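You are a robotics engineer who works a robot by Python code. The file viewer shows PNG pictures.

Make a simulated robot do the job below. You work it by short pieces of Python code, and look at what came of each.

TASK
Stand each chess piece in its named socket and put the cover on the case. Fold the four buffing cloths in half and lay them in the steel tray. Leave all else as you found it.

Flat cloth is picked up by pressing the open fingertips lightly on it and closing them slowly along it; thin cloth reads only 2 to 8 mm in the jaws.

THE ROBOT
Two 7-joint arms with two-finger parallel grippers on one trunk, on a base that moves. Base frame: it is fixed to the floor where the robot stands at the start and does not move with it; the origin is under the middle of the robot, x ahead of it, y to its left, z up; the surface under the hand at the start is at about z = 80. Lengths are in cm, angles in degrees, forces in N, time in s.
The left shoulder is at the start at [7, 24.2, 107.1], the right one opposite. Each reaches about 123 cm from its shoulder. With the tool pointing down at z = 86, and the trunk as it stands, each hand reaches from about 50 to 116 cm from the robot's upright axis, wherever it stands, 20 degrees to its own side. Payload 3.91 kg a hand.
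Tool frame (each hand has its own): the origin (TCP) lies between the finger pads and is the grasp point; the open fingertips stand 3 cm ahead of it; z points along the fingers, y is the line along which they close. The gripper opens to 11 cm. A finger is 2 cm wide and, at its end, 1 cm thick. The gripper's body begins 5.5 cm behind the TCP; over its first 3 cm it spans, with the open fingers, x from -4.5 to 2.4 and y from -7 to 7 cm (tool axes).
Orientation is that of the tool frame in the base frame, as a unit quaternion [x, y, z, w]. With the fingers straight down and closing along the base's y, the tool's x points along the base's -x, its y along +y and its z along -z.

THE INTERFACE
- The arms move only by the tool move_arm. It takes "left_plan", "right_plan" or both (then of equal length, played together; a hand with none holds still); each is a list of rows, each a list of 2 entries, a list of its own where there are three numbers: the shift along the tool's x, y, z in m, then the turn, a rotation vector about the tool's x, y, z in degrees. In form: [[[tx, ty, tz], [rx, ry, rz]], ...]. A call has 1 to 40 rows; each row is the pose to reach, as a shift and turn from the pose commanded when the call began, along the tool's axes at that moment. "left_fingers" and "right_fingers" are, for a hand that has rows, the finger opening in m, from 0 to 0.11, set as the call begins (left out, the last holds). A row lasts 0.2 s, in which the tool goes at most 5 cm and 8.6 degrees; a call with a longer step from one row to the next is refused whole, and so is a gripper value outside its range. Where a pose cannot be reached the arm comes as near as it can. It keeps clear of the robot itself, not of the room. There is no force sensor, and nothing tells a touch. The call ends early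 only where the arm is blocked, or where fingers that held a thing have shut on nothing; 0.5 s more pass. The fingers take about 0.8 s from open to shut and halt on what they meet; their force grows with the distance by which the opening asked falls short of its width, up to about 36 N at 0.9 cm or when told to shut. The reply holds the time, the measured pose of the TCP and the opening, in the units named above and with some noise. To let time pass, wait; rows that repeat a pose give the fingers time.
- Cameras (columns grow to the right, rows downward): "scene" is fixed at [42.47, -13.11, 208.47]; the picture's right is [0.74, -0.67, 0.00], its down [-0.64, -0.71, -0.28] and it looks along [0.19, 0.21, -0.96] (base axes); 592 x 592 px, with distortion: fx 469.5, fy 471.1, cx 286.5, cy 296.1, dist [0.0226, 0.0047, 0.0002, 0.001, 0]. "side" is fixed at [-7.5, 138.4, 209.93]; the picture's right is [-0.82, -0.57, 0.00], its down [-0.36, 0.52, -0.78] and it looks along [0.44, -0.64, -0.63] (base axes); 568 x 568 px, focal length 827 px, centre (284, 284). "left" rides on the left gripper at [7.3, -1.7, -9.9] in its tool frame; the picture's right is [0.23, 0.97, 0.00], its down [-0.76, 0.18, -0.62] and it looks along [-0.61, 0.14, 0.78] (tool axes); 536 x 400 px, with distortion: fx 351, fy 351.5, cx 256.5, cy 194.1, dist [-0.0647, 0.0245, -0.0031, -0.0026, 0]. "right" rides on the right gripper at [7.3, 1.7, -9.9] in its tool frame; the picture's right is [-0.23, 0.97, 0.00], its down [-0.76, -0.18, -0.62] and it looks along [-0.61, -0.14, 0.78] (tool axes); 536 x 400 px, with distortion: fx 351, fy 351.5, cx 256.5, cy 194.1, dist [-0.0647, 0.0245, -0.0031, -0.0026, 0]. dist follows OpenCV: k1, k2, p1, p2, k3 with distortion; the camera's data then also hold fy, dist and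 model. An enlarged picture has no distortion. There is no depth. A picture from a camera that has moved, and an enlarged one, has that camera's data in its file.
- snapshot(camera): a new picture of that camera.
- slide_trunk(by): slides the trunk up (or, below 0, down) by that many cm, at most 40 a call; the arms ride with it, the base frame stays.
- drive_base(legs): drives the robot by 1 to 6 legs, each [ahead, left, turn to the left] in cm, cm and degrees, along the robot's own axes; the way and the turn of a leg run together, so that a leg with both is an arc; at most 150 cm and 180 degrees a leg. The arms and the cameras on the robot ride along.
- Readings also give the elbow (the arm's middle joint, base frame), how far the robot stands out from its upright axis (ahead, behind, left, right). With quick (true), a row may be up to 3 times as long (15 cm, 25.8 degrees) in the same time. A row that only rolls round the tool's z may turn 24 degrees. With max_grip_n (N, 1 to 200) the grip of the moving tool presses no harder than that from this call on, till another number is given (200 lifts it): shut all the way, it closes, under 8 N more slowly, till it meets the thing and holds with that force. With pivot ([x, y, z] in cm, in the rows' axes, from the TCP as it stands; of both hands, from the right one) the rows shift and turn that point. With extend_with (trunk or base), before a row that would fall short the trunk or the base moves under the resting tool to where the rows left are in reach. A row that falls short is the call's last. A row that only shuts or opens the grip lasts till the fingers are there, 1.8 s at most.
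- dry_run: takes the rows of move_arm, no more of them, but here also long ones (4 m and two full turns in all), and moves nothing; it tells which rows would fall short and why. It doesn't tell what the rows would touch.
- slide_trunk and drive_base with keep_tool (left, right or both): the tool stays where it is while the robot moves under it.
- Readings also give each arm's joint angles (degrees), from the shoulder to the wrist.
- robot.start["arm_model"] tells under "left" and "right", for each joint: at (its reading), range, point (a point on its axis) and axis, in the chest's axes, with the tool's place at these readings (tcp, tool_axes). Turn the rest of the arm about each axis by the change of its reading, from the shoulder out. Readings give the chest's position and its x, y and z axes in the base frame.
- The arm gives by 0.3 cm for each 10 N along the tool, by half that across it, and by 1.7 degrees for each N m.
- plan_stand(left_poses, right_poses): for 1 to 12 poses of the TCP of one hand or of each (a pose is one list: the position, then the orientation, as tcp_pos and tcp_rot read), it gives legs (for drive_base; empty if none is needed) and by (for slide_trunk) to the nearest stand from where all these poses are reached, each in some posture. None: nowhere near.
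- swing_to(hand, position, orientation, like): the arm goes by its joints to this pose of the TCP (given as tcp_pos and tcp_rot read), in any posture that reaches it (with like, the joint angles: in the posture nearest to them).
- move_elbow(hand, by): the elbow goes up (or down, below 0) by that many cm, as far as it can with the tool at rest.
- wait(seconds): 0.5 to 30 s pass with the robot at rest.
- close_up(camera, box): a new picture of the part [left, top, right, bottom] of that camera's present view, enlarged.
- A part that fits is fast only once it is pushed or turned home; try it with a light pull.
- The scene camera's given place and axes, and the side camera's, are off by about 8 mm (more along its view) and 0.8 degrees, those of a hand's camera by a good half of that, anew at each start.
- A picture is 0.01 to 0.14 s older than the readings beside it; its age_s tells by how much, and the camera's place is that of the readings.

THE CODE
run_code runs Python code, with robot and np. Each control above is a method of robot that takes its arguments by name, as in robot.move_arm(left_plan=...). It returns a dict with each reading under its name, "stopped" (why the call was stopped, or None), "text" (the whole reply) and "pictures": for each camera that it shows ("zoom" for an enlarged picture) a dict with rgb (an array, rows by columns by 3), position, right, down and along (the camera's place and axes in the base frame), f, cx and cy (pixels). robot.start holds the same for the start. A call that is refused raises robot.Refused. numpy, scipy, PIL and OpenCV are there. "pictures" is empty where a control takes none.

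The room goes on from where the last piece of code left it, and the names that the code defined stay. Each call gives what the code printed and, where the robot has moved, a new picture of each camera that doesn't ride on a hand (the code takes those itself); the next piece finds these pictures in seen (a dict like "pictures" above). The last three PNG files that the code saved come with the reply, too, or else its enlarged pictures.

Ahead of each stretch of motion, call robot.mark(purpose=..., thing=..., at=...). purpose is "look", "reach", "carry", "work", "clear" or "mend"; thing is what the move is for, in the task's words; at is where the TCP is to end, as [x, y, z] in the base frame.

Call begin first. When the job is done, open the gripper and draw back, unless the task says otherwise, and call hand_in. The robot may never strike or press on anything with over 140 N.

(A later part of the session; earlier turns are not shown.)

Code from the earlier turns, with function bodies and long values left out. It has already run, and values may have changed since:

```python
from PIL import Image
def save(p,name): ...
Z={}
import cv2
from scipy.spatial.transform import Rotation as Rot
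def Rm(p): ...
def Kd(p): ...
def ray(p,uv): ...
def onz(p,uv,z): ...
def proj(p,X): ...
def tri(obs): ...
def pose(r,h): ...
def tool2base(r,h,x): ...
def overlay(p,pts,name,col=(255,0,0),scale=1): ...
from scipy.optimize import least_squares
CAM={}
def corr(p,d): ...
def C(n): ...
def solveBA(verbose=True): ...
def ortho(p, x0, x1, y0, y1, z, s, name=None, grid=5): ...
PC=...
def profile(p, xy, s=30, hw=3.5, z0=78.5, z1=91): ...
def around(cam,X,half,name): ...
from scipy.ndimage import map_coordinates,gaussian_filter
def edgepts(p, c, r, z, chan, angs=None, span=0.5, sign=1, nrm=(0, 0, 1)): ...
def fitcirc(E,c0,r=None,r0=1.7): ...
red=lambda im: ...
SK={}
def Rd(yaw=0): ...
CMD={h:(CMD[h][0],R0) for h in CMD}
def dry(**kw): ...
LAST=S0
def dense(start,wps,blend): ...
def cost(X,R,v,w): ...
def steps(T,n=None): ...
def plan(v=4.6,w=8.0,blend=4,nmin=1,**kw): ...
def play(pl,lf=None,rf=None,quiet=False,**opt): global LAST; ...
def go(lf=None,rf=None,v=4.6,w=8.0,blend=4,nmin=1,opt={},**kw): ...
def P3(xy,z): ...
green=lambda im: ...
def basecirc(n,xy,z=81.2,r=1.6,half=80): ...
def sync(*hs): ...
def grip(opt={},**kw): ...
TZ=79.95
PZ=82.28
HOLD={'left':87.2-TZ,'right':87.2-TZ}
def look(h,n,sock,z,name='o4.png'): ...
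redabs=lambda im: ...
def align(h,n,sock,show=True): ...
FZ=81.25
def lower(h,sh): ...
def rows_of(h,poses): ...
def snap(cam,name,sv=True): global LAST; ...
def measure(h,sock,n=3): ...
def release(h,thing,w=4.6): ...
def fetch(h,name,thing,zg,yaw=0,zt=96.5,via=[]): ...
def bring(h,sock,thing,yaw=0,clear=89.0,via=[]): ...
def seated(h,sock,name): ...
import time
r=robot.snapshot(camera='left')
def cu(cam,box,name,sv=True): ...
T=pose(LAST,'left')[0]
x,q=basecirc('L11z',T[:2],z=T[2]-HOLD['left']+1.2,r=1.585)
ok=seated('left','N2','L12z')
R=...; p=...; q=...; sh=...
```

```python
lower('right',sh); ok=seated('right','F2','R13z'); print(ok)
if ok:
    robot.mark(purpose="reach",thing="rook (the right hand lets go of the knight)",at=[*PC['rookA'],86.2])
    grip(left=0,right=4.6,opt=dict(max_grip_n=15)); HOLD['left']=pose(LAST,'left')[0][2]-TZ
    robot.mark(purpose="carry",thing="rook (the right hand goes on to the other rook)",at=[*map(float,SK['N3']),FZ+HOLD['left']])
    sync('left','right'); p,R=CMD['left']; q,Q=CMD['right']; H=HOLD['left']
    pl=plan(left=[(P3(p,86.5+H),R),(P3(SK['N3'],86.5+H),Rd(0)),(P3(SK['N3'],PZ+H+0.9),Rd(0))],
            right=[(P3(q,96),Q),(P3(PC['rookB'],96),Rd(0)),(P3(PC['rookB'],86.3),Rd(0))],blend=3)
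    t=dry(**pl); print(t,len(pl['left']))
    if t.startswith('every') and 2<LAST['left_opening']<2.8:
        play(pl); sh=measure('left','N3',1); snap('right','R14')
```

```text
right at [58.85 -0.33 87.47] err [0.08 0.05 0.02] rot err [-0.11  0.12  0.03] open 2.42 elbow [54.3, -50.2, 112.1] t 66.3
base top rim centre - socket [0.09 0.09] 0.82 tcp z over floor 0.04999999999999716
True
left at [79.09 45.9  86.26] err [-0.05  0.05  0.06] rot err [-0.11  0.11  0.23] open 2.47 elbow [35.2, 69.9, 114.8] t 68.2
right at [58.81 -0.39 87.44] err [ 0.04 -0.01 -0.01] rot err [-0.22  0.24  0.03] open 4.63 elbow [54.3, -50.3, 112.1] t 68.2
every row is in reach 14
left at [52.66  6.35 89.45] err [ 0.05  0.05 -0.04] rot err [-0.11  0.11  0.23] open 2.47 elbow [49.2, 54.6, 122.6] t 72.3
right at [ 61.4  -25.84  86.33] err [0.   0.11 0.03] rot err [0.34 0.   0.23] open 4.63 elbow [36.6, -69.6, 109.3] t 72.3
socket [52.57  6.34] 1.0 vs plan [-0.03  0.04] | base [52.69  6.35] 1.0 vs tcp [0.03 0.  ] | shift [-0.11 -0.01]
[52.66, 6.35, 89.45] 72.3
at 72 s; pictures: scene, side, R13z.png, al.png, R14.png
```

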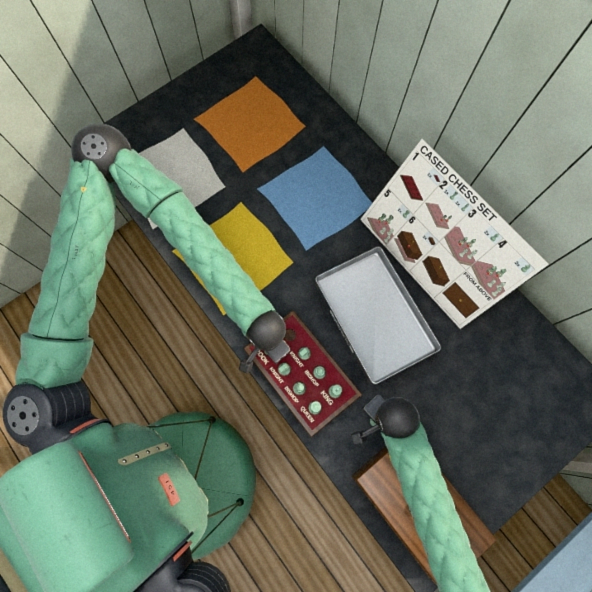

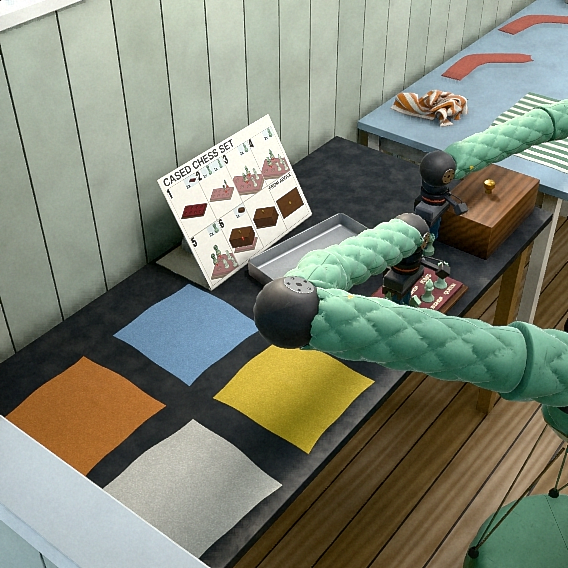

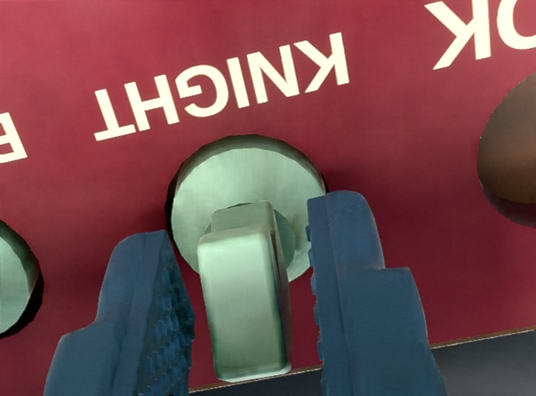

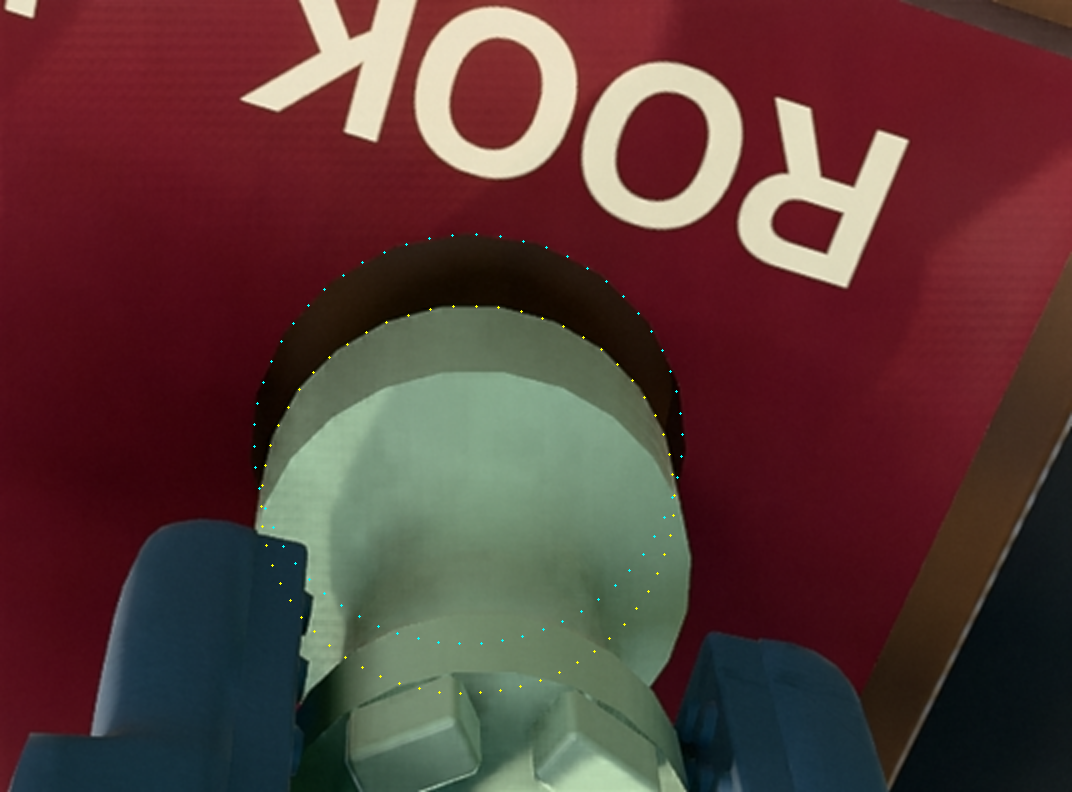

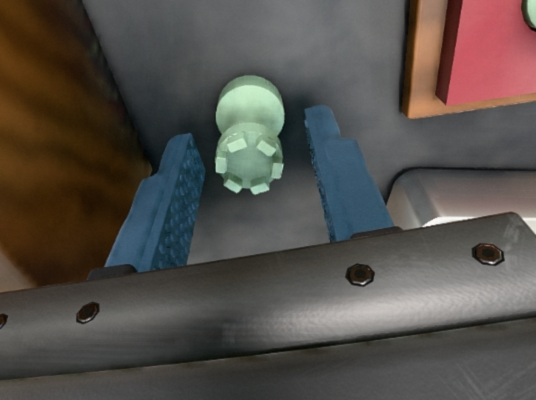

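```python
lower('left',sh); ok=seated('left','N3','L15z'); print(ok)
if ok:
    robot.mark(purpose="reach",thing="last rook (the left hand lets go of its rook)",at=[*PC['rookB'],86.3])
    grip(left=4.6,right=0,opt=dict(max_grip_n=15)); HOLD['right']=pose(LAST,'right')[0][2]-TZ
    robot.mark(purpose="carry",thing="rook",at=[*map(float,SK['F3']),FZ+HOLD['right']])
    sync('left','right'); p,R=CMD['left']; q,Q=CMD['right']; H=HOLD['right']
    pl=plan(left=[(P3(p,95.5),R),(P3((56,20),98),Rd(-50)),(P3((57,28),99),Rd(-92.7))],
            right=[(P3(q,91.8+H),Q),(P3((63,-10),91.8+H),Rd(0)),(P3(SK['F3'],90+H),Rd(0)),(P3(SK['F3'],PZ+H+0.9),Rd(0))],blend=3)
    t=dry(**pl); print(t,len(pl['left']))
    print([round(float(np.linalg.norm((a[0]-b[0])[:2])),1) for a,b in zip(pl['left'],pl['right'])])
    if t.startswith('every') and 2<LAST['right_opening']<2.8:
        play(pl); sh=measure('right','F3',1); snap('left','L16')
```

```text
left at [52.53  6.36 87.55] err [ 0.04  0.07 -0.05] rot err [0.   0.   0.23] open 2.47 elbow [49.7, 54.4, 121.5] t 73.3
base top rim centre - socket [-0.02  0.08] 1.0 tcp z over floor -0.010000000000005116
True
left at [52.55  6.34 87.54] err [ 0.06  0.05 -0.06] rot err [0.   0.11 0.23] open 4.58 elbow [49.7, 54.4, 121.5] t 75.1
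right at [ 61.4  -25.85  86.33] err [0.   0.1  0.03] rot err [0.23 0.23 0.23] open 2.47 elbow [36.6, -69.6, 109.3] t 75.1
every row is in reach 15
[33.4, 33.6, 35.0, 35.2, 33.8, 32.3, 30.9, 29.4, 27.6, 25.4, 23.2, 21.1, 20.5, 21.6, 22.2]
left at [56.94 27.84 98.99] err [-0.06 -0.16 -0.01] rot err [-0.   -0.16 -0.05] open 4.58 elbow [31.7, 71.4, 117.2] t 79.3
right at [59.38  5.86 89.52] err [-0.01 -0.06 -0.04] rot err [0.11 0.23 0.11] open 2.47 elbow [56.9, -44.2, 113.9] t 79.3
socket [59.36  6.01] 1.0 vs plan [-0.03  0.09] | base [59.36  5.79] 1.0 vs tcp [-0.02 -0.07] | shift [0.   0.22]
[59.38, 5.86, 89.52] 79.3
at 79 s; pictures: scene, side, L15z.png, al.png, L16.png
```

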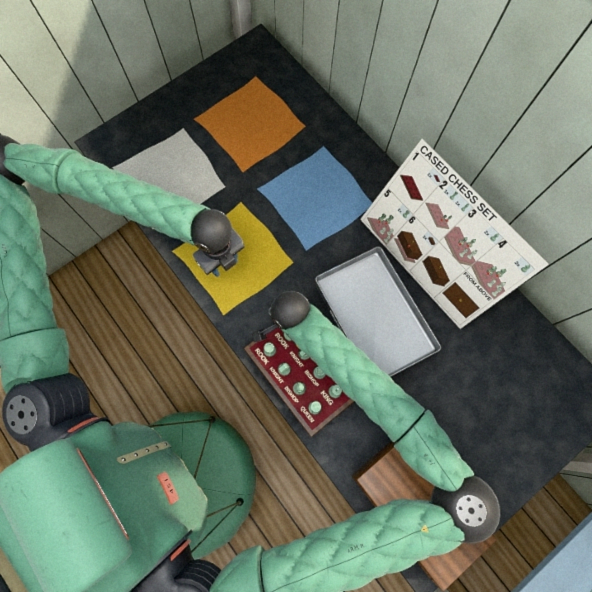

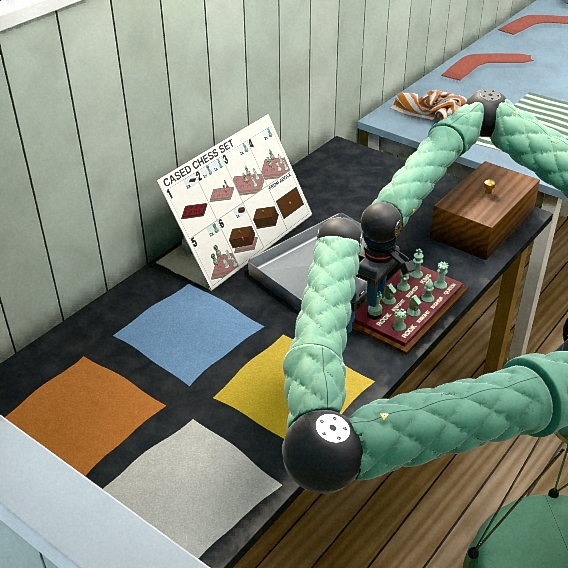

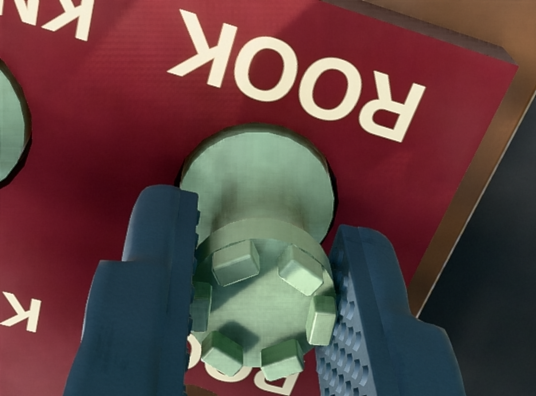

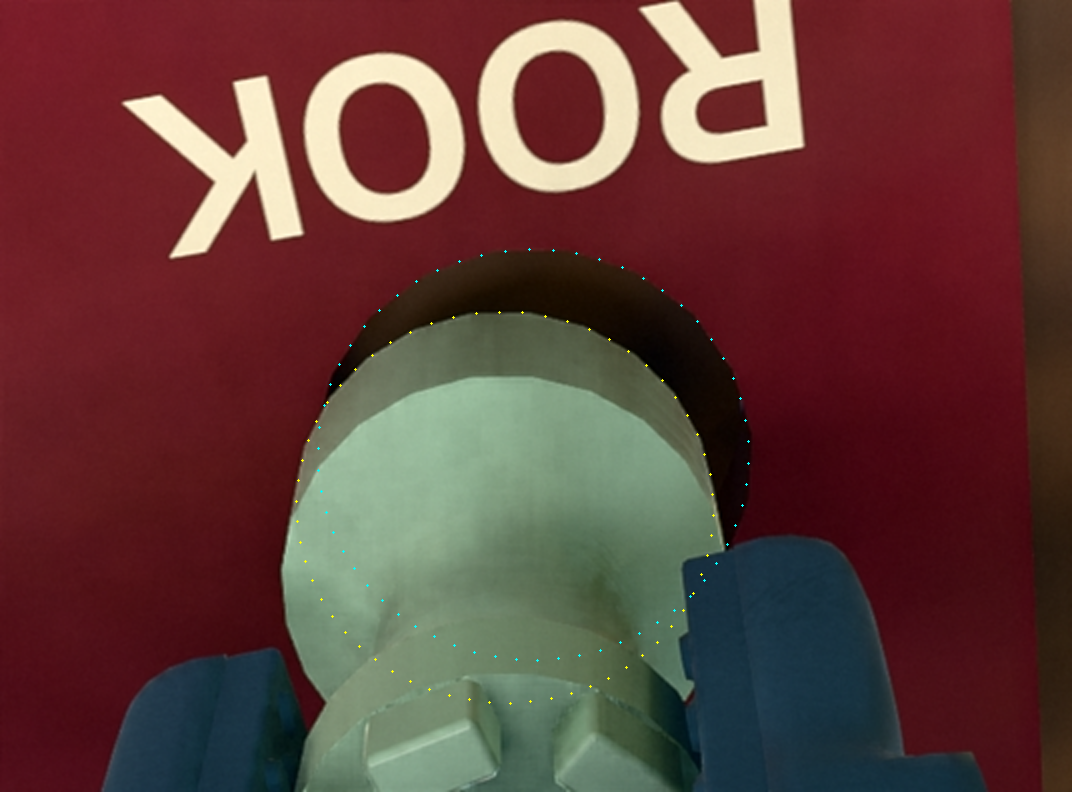

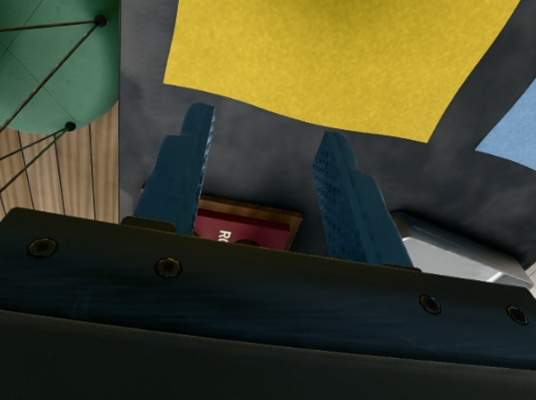

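```python
lower('right',sh*0.95); ok=seated('right','F3','R17z'); print(ok)
p=around('side',[54.77,-46.04,91.5],47,'knobz')
Image.fromarray(profile(p,(54.77,-46.04),60,3,88,96)).save('prof.png')
cu('side',[420,140,560,280],'v4')
print('cover top corners side',onz(C('v2'),[(57,267),(292,355),(486,160),(263,85)],90.08))
print('scene',onz(C('v1'),[(243,54),(61,210)],90.08))
print('bottom',onz(C('v2'),[(270,487)],79.95),onz(C('v1'),[(42,197),(212,53)],79.95))
print('plate',onz(C('c2'),[(242,43),(521,391),(328,549),(52,191)],PZ)); print('base',onz(C('c2'),[(244,26),(544,395),(324,576),(27,190)],FZ))
```

```text
right at [59.29  6.08 87.6 ] err [-0.1  -0.05 -0.07] rot err [0.11 0.23 0.23] open 2.47 elbow [57.2, -43.89, 112.8] t 80.3
base top rim centre - socket [-0.11  0.1 ] 0.8431372549019608 tcp z over floor -0.030000000000001137
True
cover top corners side [[ 63.86 -32.36  90.08]
 [ 47.36 -31.55  90.08]
 [ 45.8  -60.02  90.08]
 [ 62.26 -60.89  90.08]]
scene [[ 63.85 -32.5   90.08]
 [ 47.34 -31.44  90.08]]
bottom [[ 47.2  -31.44  79.95]] [[ 47.35 -31.43  79.95]
 [ 64.   -32.56  79.95]]
plate [[ 63.77   9.54  82.28]
 [ 61.99 -17.44  82.28]
 [ 47.27 -16.5   82.28]
 [ 48.84  10.3   82.28]]
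base [[ 64.77  10.46  81.25]
 [ 63.02 -18.56  81.25]
 [ 46.11 -17.5   81.25]
 [ 47.78  11.56  81.25]]
at 80 s; pictures: scene, side, R17z.png, prof.png, v4.png
```

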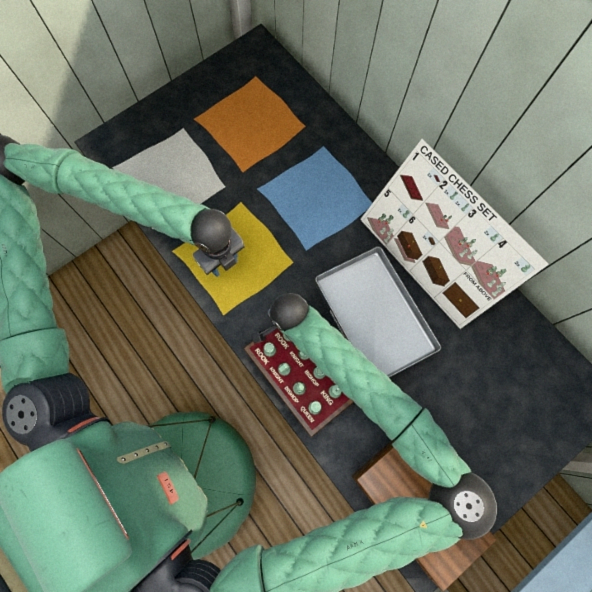

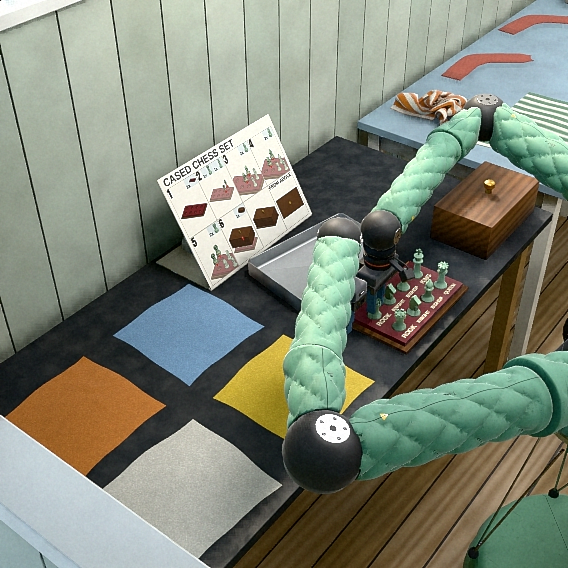

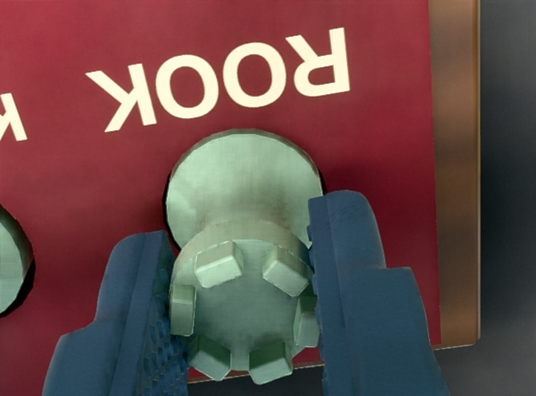

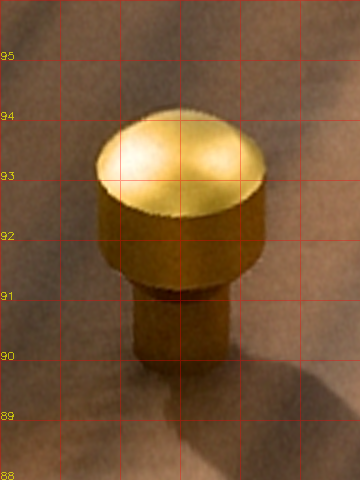

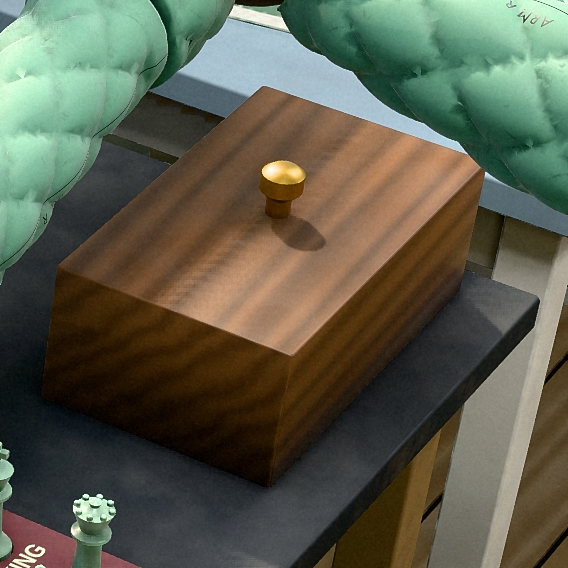

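```python
release('right','rook',w=5.0)
KN0=(54.78,-46.07)
robot.mark(purpose="reach",thing="cover",at=[*KN0,93.7])
sync('right'); q,Q=CMD['right']
go(right=[(P3(q,98.5),Q),(P3(KN0,100),Rd(-3.3)),(P3(KN0,93.7),Rd(-3.3))],blend=3)
cu('right',[160,40,360,220],'R18z')
cu('scene',[240,305,370,440],'c4'); cu('side',[335,230,475,360],'c5')
E=edgepts(C('R18z'),KN0,1.4,93.25,lambda im:im[...,1],angs=np.arange(-90,90,5),span=.35,sign=-1); print(fitcirc(E,KN0,r0=1.4))
```

```text
right at [59.32  6.09 87.68] err [-0.07 -0.04  0.01] rot err [0.   0.34 0.11] open 4.97 elbow [57.2, -43.89, 112.8] t 81.1
right at [ 54.87 -46.01  93.69] err [ 0.09  0.06 -0.01] rot err [0.   0.   0.09] open 4.97 elbow [15.8, -77.7, 108.4] t 85.5
(array([ 54.7 , -45.96,   1.38]), np.float64(1.0))
at 85 s; pictures: scene, side, R18z.png, c4.png, c5.png
```

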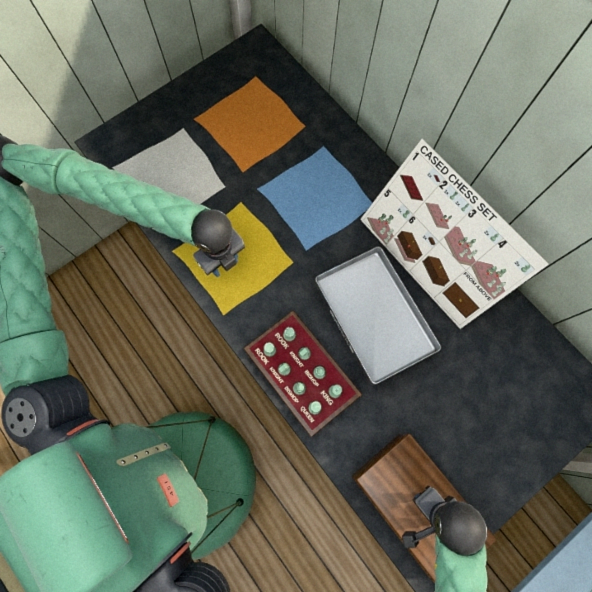

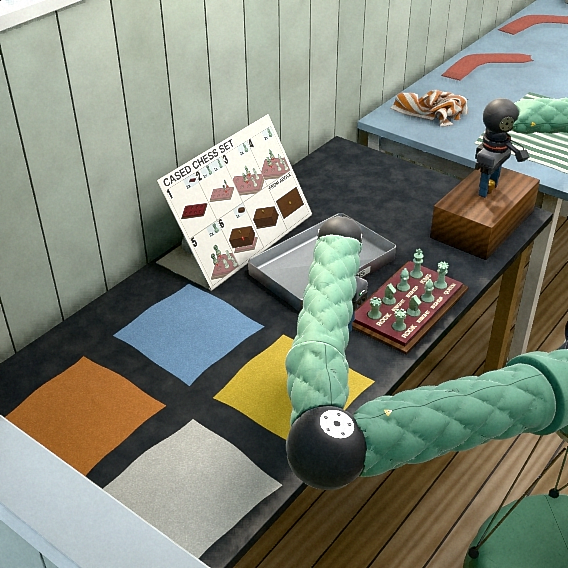

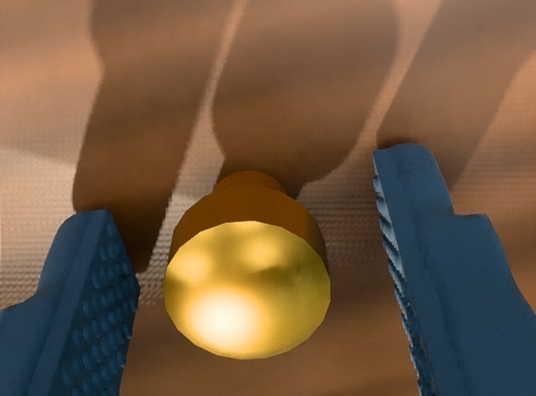

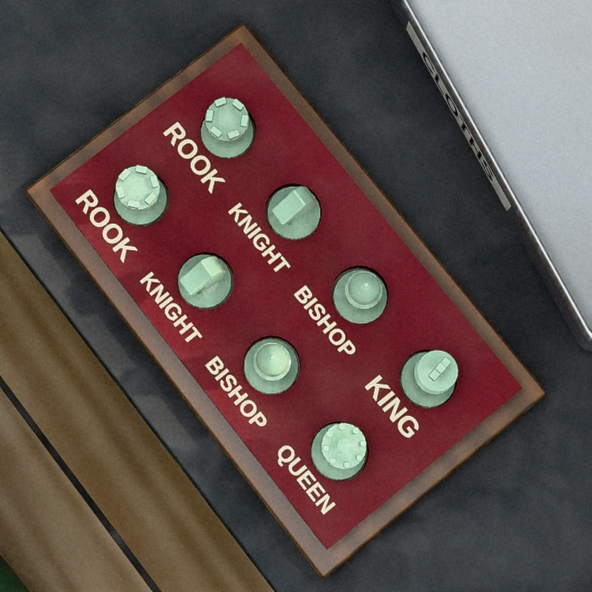

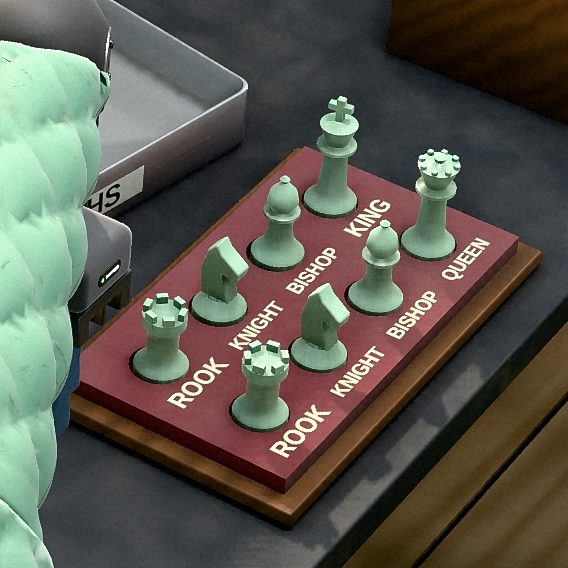

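```python
grip(right=0,opt=dict(max_grip_n=200))
T0=pose(LAST,'right')[0]; HC=T0[2]-TZ; off=T0[:2]-np.array([54.75,-46.02])
CASE=np.array([55.42,-3.44]); tgt=CASE+off; print(off,tgt)
if 2.3<LAST['right_opening']<3:
    robot.mark(purpose="carry",thing="cover",at=[*map(float,tgt),FZ+HC])
    sync('right'); q,Q=CMD['right']
    go(right=[(P3(q,93+HC),Q),(P3(tgt,93+HC),Rd(-3.4)),(P3(tgt,PZ+1.0+HC),Rd(-3.4))],blend=3,v=3.8)
    cu('scene',[235,295,375,445],'c6'); cu('side',[335,215,480,360],'c7'); cu('left',[150,150,340,270],'L19z')
```

```text
right at [ 54.9  -46.03  93.71] err [0.12 0.04 0.01] rot err [0.12 0.11 0.09] open 2.76 elbow [15.8, -77.7, 108.4] t 86.3
[ 0.15 -0.01] [55.57 -3.45]
right at [55.47 -3.44 96.98] err [-0.1   0.01 -0.06] rot err [0.01 0.23 0.19] open 2.76 elbow [51.3, -53.6, 118.0] t 91.1
at 91 s; pictures: scene, side, c6.png, c7.png, L19z.png
```

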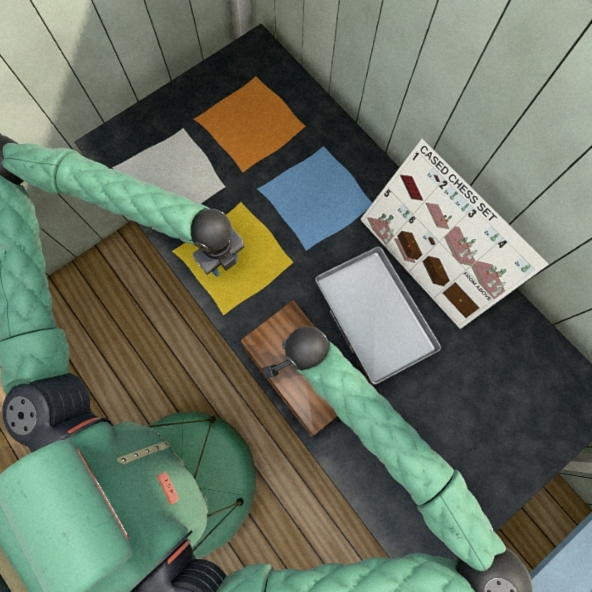

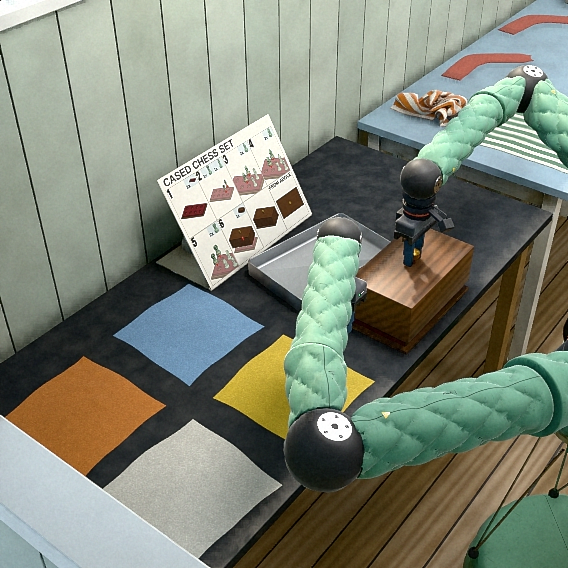

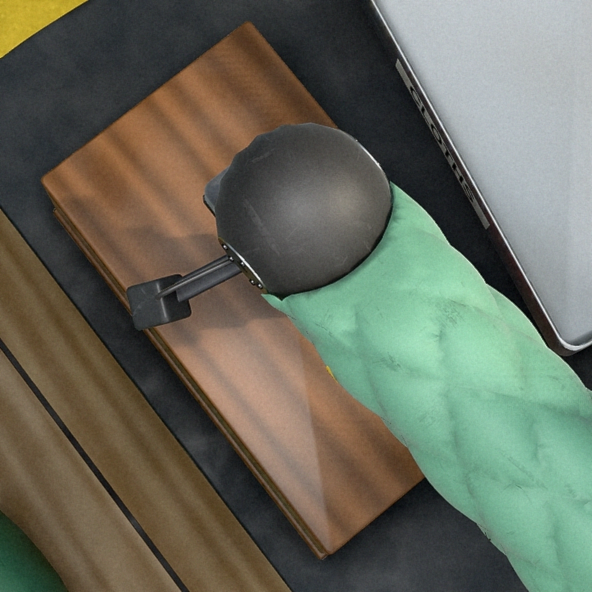

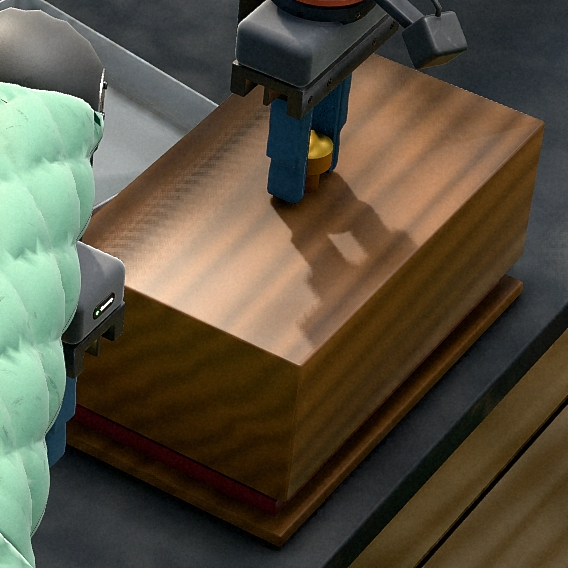

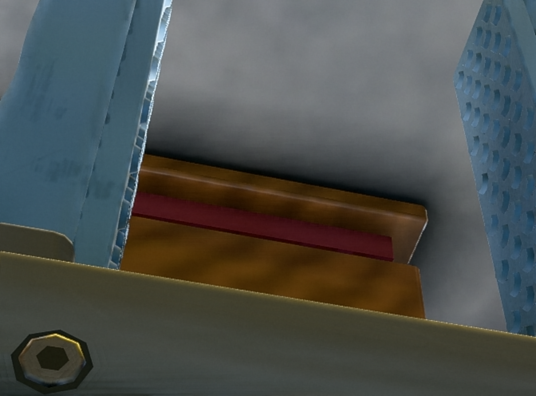

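```python
def boxpts(c,yaw,a,b,z,tilt=(0,0),piv=None):
    Rz=Rot.from_euler('z',yaw,degrees=True)
    P=Rz.apply(np.array([[a,b,0],[a,-b,0],[-a,-b,0],[-a,b,0]])/2)+[c[0],c[1],z]
    return P
def drawbox(n,polys,sc=2):
    p=C(n); im=cv2.resize(np.clip(255*(p['rgb']/255.)**0.7,0,255).astype(np.uint8),None,fx=sc,fy=sc,interpolation=cv2.INTER_CUBIC)
    for P,col in polys:
        for i in range(len(P)):
            for t in np.linspace(0,1,30):
                q=(proj(p,P[i]*(1-t)+P[(i+1)%len(P)]*t)+.5)*sc-.5
                if np.abs(q).max()<5000: cv2.circle(im,(int(round(q[0])),int(round(q[1]))),1,col,-1)
    return im
zb=LAST['right_tcp_pos'][2]-HC
polys=[(boxpts(CASE,-3.4,16.6,28.6,zb),(0,255,255)),(boxpts(CASE,-3.4,16.6,28.6,zb+10.13),(0,255,0)),(boxpts(CASE,-3.4,17.05,29.05,FZ),(255,255,0))]
for n in('c6','c7','L19z'): Image.fromarray(drawbox(n,polys)).save('ov_'+n+'.png')
print(onz(C('c6'),[(248,20),(41,180),(329,555)],zb+10.13)-polys[1][0][[0,3,2]])
print(onz(C('c7'),[(301,366),(544,122)],zb+10.13)-polys[1][0][[3,2]])
print(tri([(C('c6'),(41,180)),(C('c7'),(301,366))]),tri([(C('c6'),(329,555)),(C('c7'),(544,122))]),zb+10.13)
```

```text
[[-0.1   0.04  0.  ]
 [-0.09 -0.11  0.  ]
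 [-0.09 -0.03  0.  ]]
[[-0.09 -0.25  0.  ]
 [ 0.03 -0.15  0.  ]]
(array([47.86, 11.19, 93.45]), array([0.02, 0.02])) (array([ 46.23, -17.24,  93.46]), array([0.04, 0.04])) 93.35000000000001
at 91 s; pictures: ov_c6.png, ov_c7.png, ov_L19z.png
```

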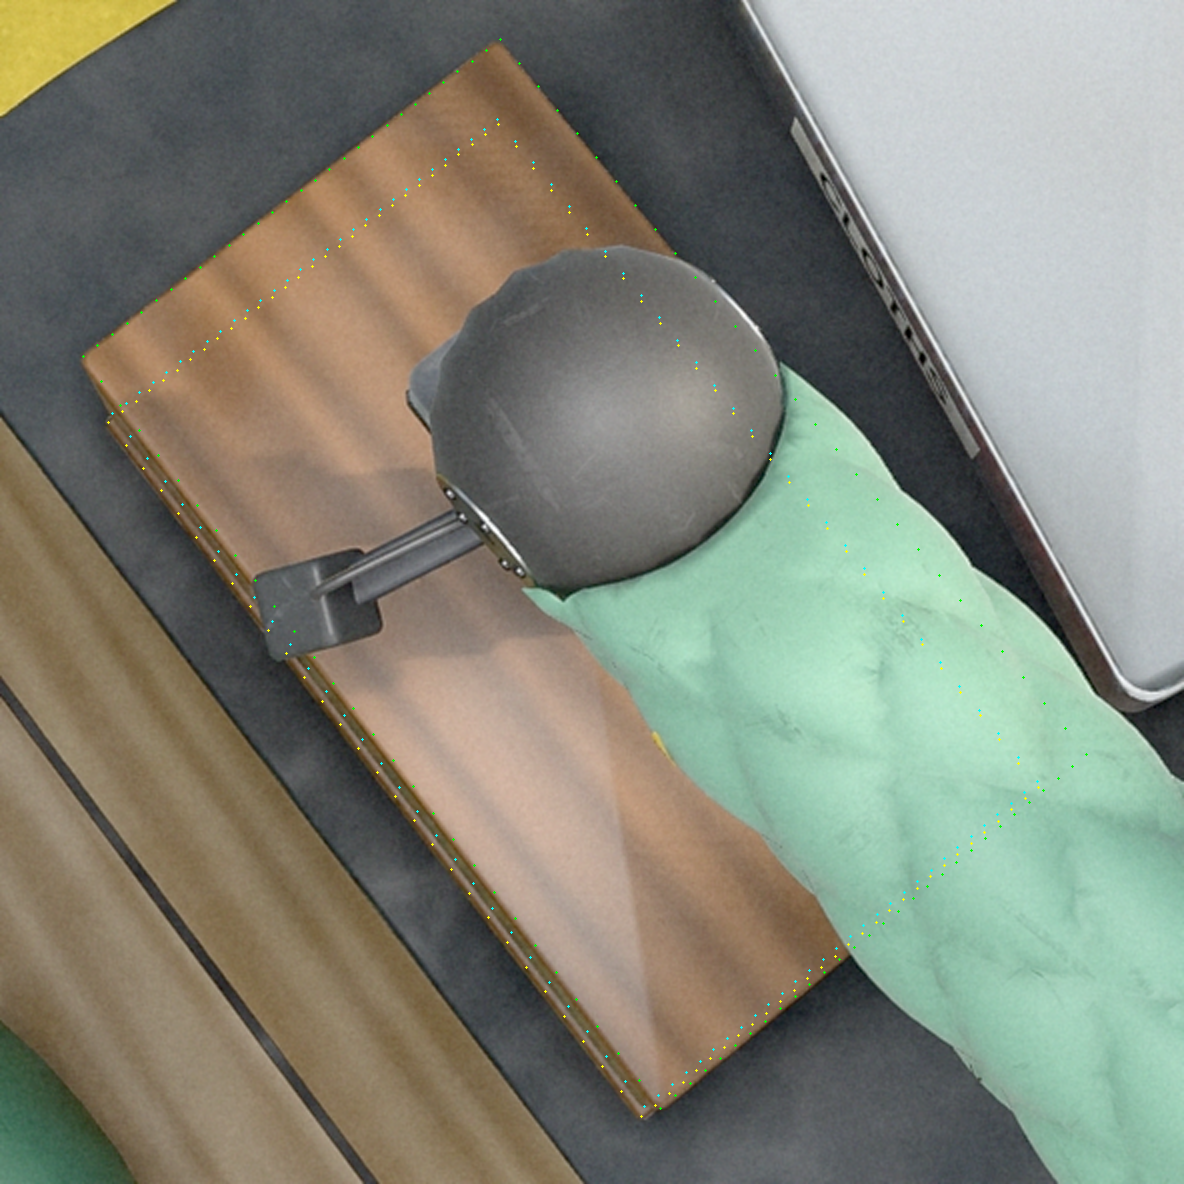

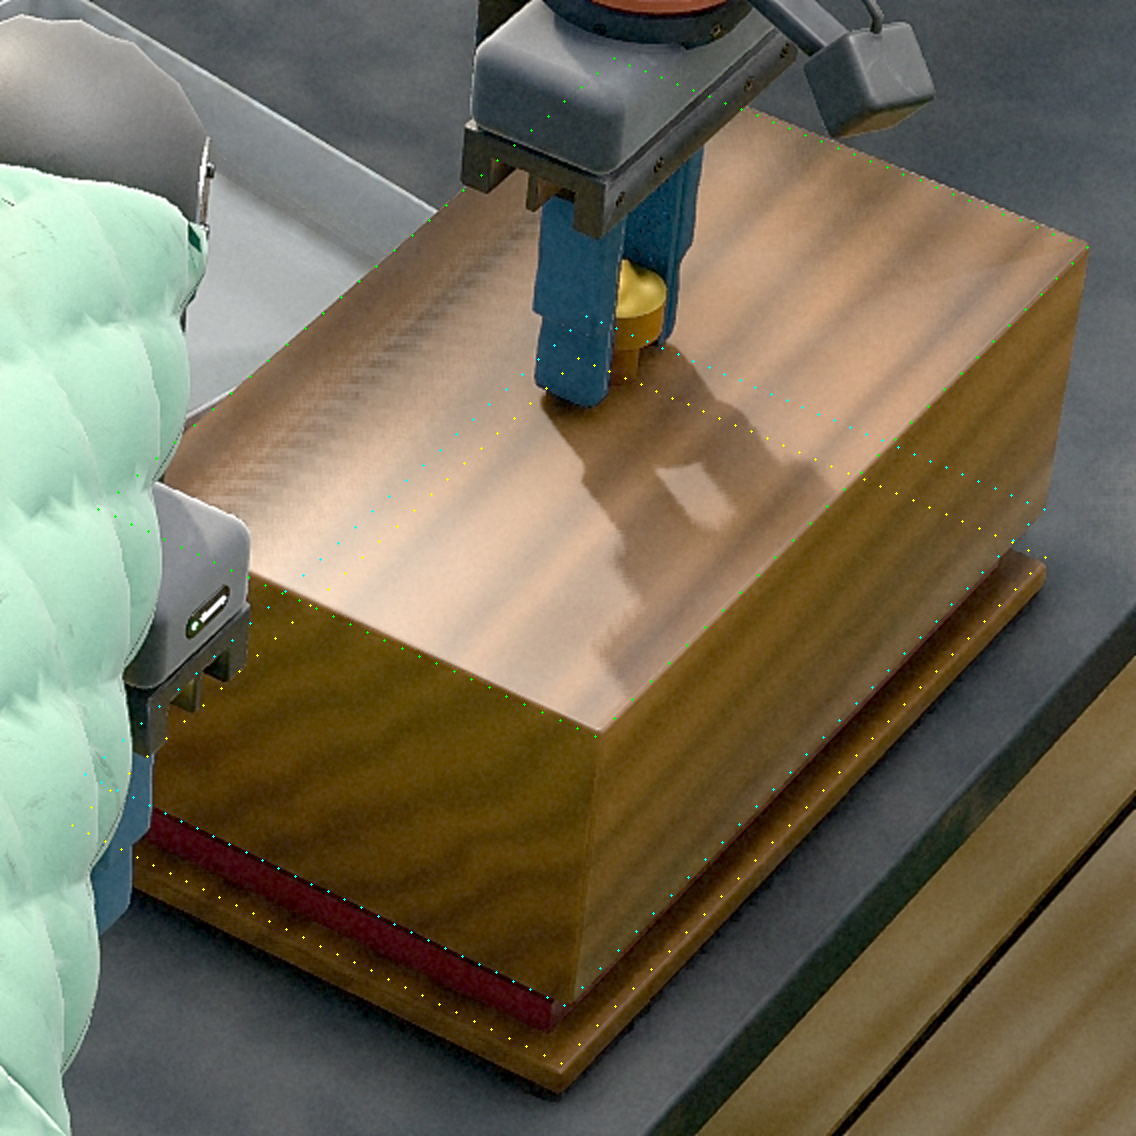

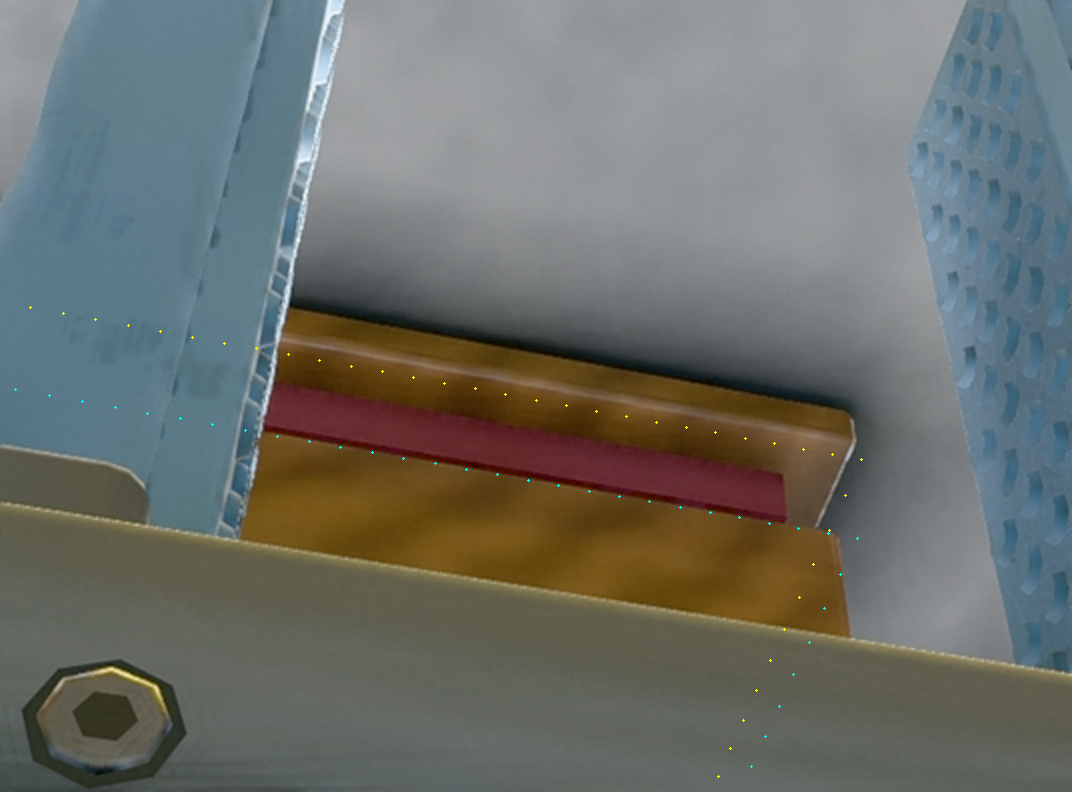

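```python
print('ledge corner',tri([(C('c2'),(27,190)),(C('c7'),(281,536))]),tri([(C('c2'),(324,576)),(C('c7'),(522,282))]),tri([(C('c2'),(244,26)),(C('L19z'),(427,218))]))
print('plate top/foot corner',onz(C('L19z'),(393,258),PZ),onz(C('L19z'),(391.5,237),80.85),onz(C('L19z'),(391.5,237),81.25))
def lineobs(n,A,B,ts,span=7,chan=lambda im:im.sum(-1)):
    p=C(n); img=gaussian_filter(chan(p['rgb'].astype(float)),1.0); out=[]
    a,b=proj(p,A),proj(p,B); d=(b-a)/np.linalg.norm(b-a); nr=np.array([-d[1],d[0]]); s=np.linspace(-span,span,57)
    for t in ts:
        q=proj(p,A*(1-t)+B*t); v=0
        for k in range(-4,5):
            uv=q+k*d+s[:,None]*nr; v=v+map_coordinates(img,[uv[:,1],uv[:,0]],order=1)
        g=np.abs(np.gradient(v)); i=np.argmax(g); out.append(q+s[i]*nr)
    return np.array(out)
def cover(x):
    c=np.array([CASE[0]+x[0],CASE[1]+x[1],zb+x[2]]); R=Rot.from_euler('z',-3.4+x[5],degrees=True)*Rot.from_rotvec(np.radians([x[3],x[4],0]))
    a,b,h=x[6:9]; B=np.array([[a,b,0],[a,-b,0],[-a,-b,0],[-a,b,0]])/2
    return c+R.apply(np.r_[B,B+[0,0,h]])
x0=np.array([0,0,0,0,0,0,16.6,28.6,10.13]); V=cover(x0)
ED=[('c6',4,7,(.05,.95)),('c6',4,5,(.03,.25)),('c6',6,5,(.05,.6)),('c7',5,6,(.15,.95)),('c7',4,5,(.2,.55)),('c7',2,6,(.2,.9)),('c7',0,3,(.2,.9)),('c7',3,2,(.05,.9)),('c7',4,7,(.35,.9)),('L19z',0,3,(.1,.7)),('L19z',0,4,(.03,.17))]
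OB=[]
for n,i,j,(t0,t1) in ED:
    ch=(lambda im:im[...,1]*2-im[...,0]*.5) if (n,i,j) in(('L19z',0,3),('c7',0,3)) else (lambda im:im[...,0]-im[...,2]) if (n,i,j) in (('L19z',0,4),('c7',2,6)) else (lambda im:im.sum(-1))
    OB.append((n,i,j,lineobs(n,V[i],V[j],np.linspace(t0,t1,8),span=12 if n=='L19z' else 6,chan=ch)))
def res(x,pr=False):
    V=cover(x); r=[]
    for n,i,j,uv in OB:
        p=C(n); a,b=proj(p,V[i]),proj(p,V[j]); d=(b-a)/np.linalg.norm(b-a); e=(uv-a)@np.array([-d[1],d[0]])
        e=e*np.linalg.norm(V[i]-p['position'])/p['f']; r+=list(e/0.05)
        if pr: print(n,i,j,np.round(np.median(e),2),np.round(e.std(),2))
    return np.r_[r,(x[6:9]-x0[6:9])/0.1]
s=least_squares(res,x0,loss='soft_l1'); print(s.x); res(s.x,True); print(cover(s.x)[:4]-cover(np.r_[np.zeros(6),s.x[6:]])[:4])
```

```text
ledge corner (array([47.74, 11.6 , 80.95]), array([0.06, 0.06])) (array([ 46.09, -17.52,  80.86]), array([0.03, 0.03])) (array([64.81, 10.56, 80.63]), array([0.08, 0.08]))
plate top/foot corner [63.42  9.76 82.28] [63.53  9.52 80.85] [63.41  9.88 81.25]
[-0.15 -0.01 -0.05  0.09  0.47  0.18 16.58 28.59 10.37]
c6 4 7 0.01 0.02
c6 4 5 -0.03 0.01
c6 6 5 0.01 0.06
c7 5 6 0.01 0.1
c7 4 5 -0.02 0.05
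c7 2 6 -0.01 0.02
c7 0 3 -0.02 0.03
c7 3 2 0.02 0.04
c7 4 7 0.02 0.03
L19z 0 3 0.03 0.16
L19z 0 4 0.19 0.01
[[-0.19  0.02 -0.1 ]
 [-0.1   0.01 -0.14]
 [-0.1  -0.04 -0.01]
 [-0.2  -0.03  0.04]]
at 91 s; pictures: none, as the robot has not moved
```

```python
c=CMD['right'][0].copy(); T=pose(LAST,'right')[0]; Q=Rd(-3.55)
t=c+[0.17,0.0,(80.85+HC-0.2)-T[2]]; m=np.r_[t[:2],c[2]-0.3]
play({'right':[(m,Q)]+[(m*(1-u)+t*u,Q) for u in(.2,.45,.7,.9,1)]})
print('expected rest z',80.85+HC)
cu('scene',[235,295,375,445],'c8'); cu('side',[335,215,480,360],'c9'); cu('left',[150,150,340,270],'L20z')
```

```text
right at [55.65 -3.48 94.9 ] err [-0.09 -0.03  0.43] rot err [0.12 0.11 0.34] open 2.76 elbow [51.6, -53.6, 116.7] t 92.5
expected rest z 94.60999999999999
at 93 s; pictures: scene, side, c8.png, c9.png, L20z.png
```

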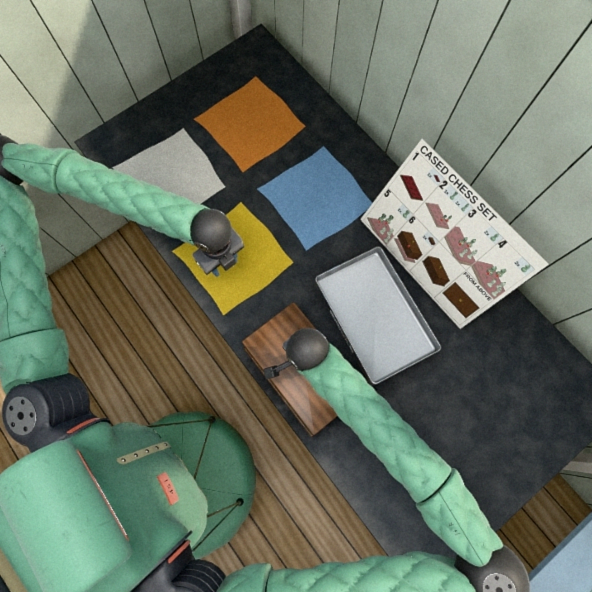

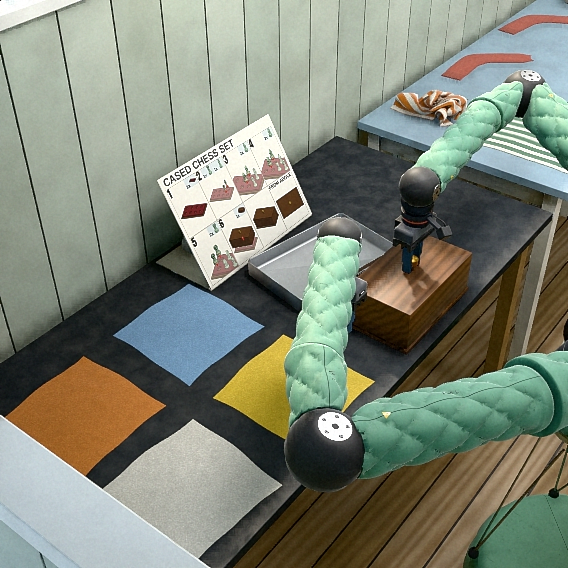

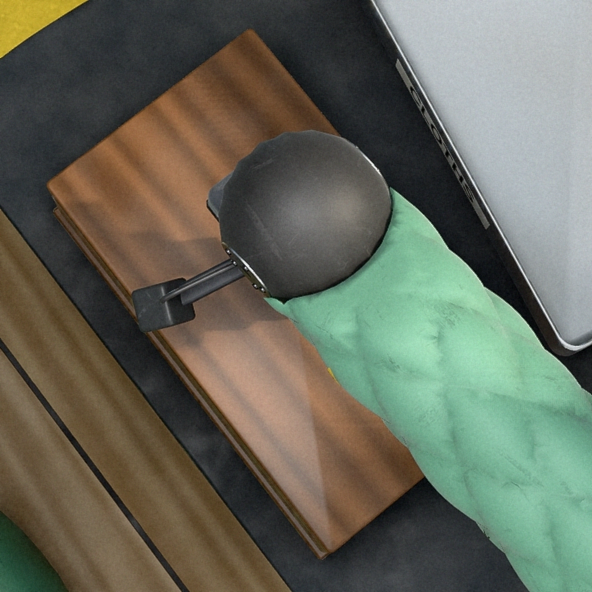

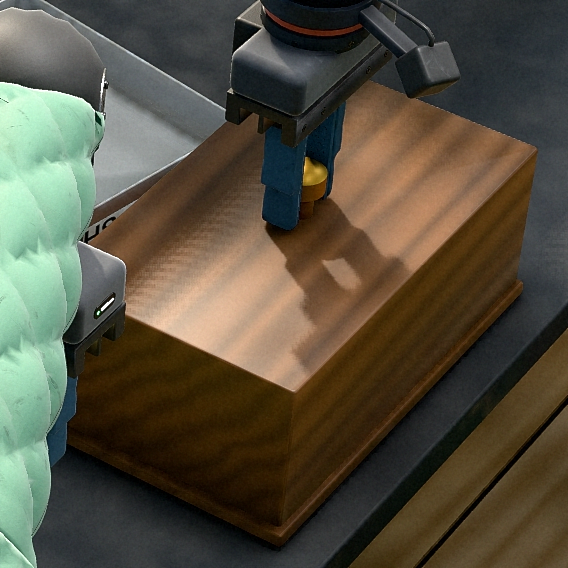

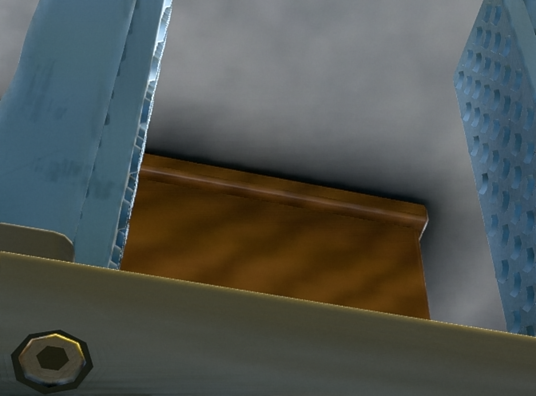

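```python
def bright(n,g=0.6):
    im=Z[n]['rgb']/255.; im=im/np.percentile(im,99.5); Image.fromarray(np.clip(255*im**g,0,255).astype(np.uint8)).resize((im.shape[1]*2,im.shape[0]*2),Image.BICUBIC).save(n+'.png')
cu('left',[255,200,325,252],'L21z',False); bright('L21z')
cu('side',[370,300,450,360],'c10',False); bright('c10')
cu('side',[420,260,490,330],'c11',False); bright('c11')
```

```text
at 93 s; pictures: L21z.png, c10.png, c11.png
```

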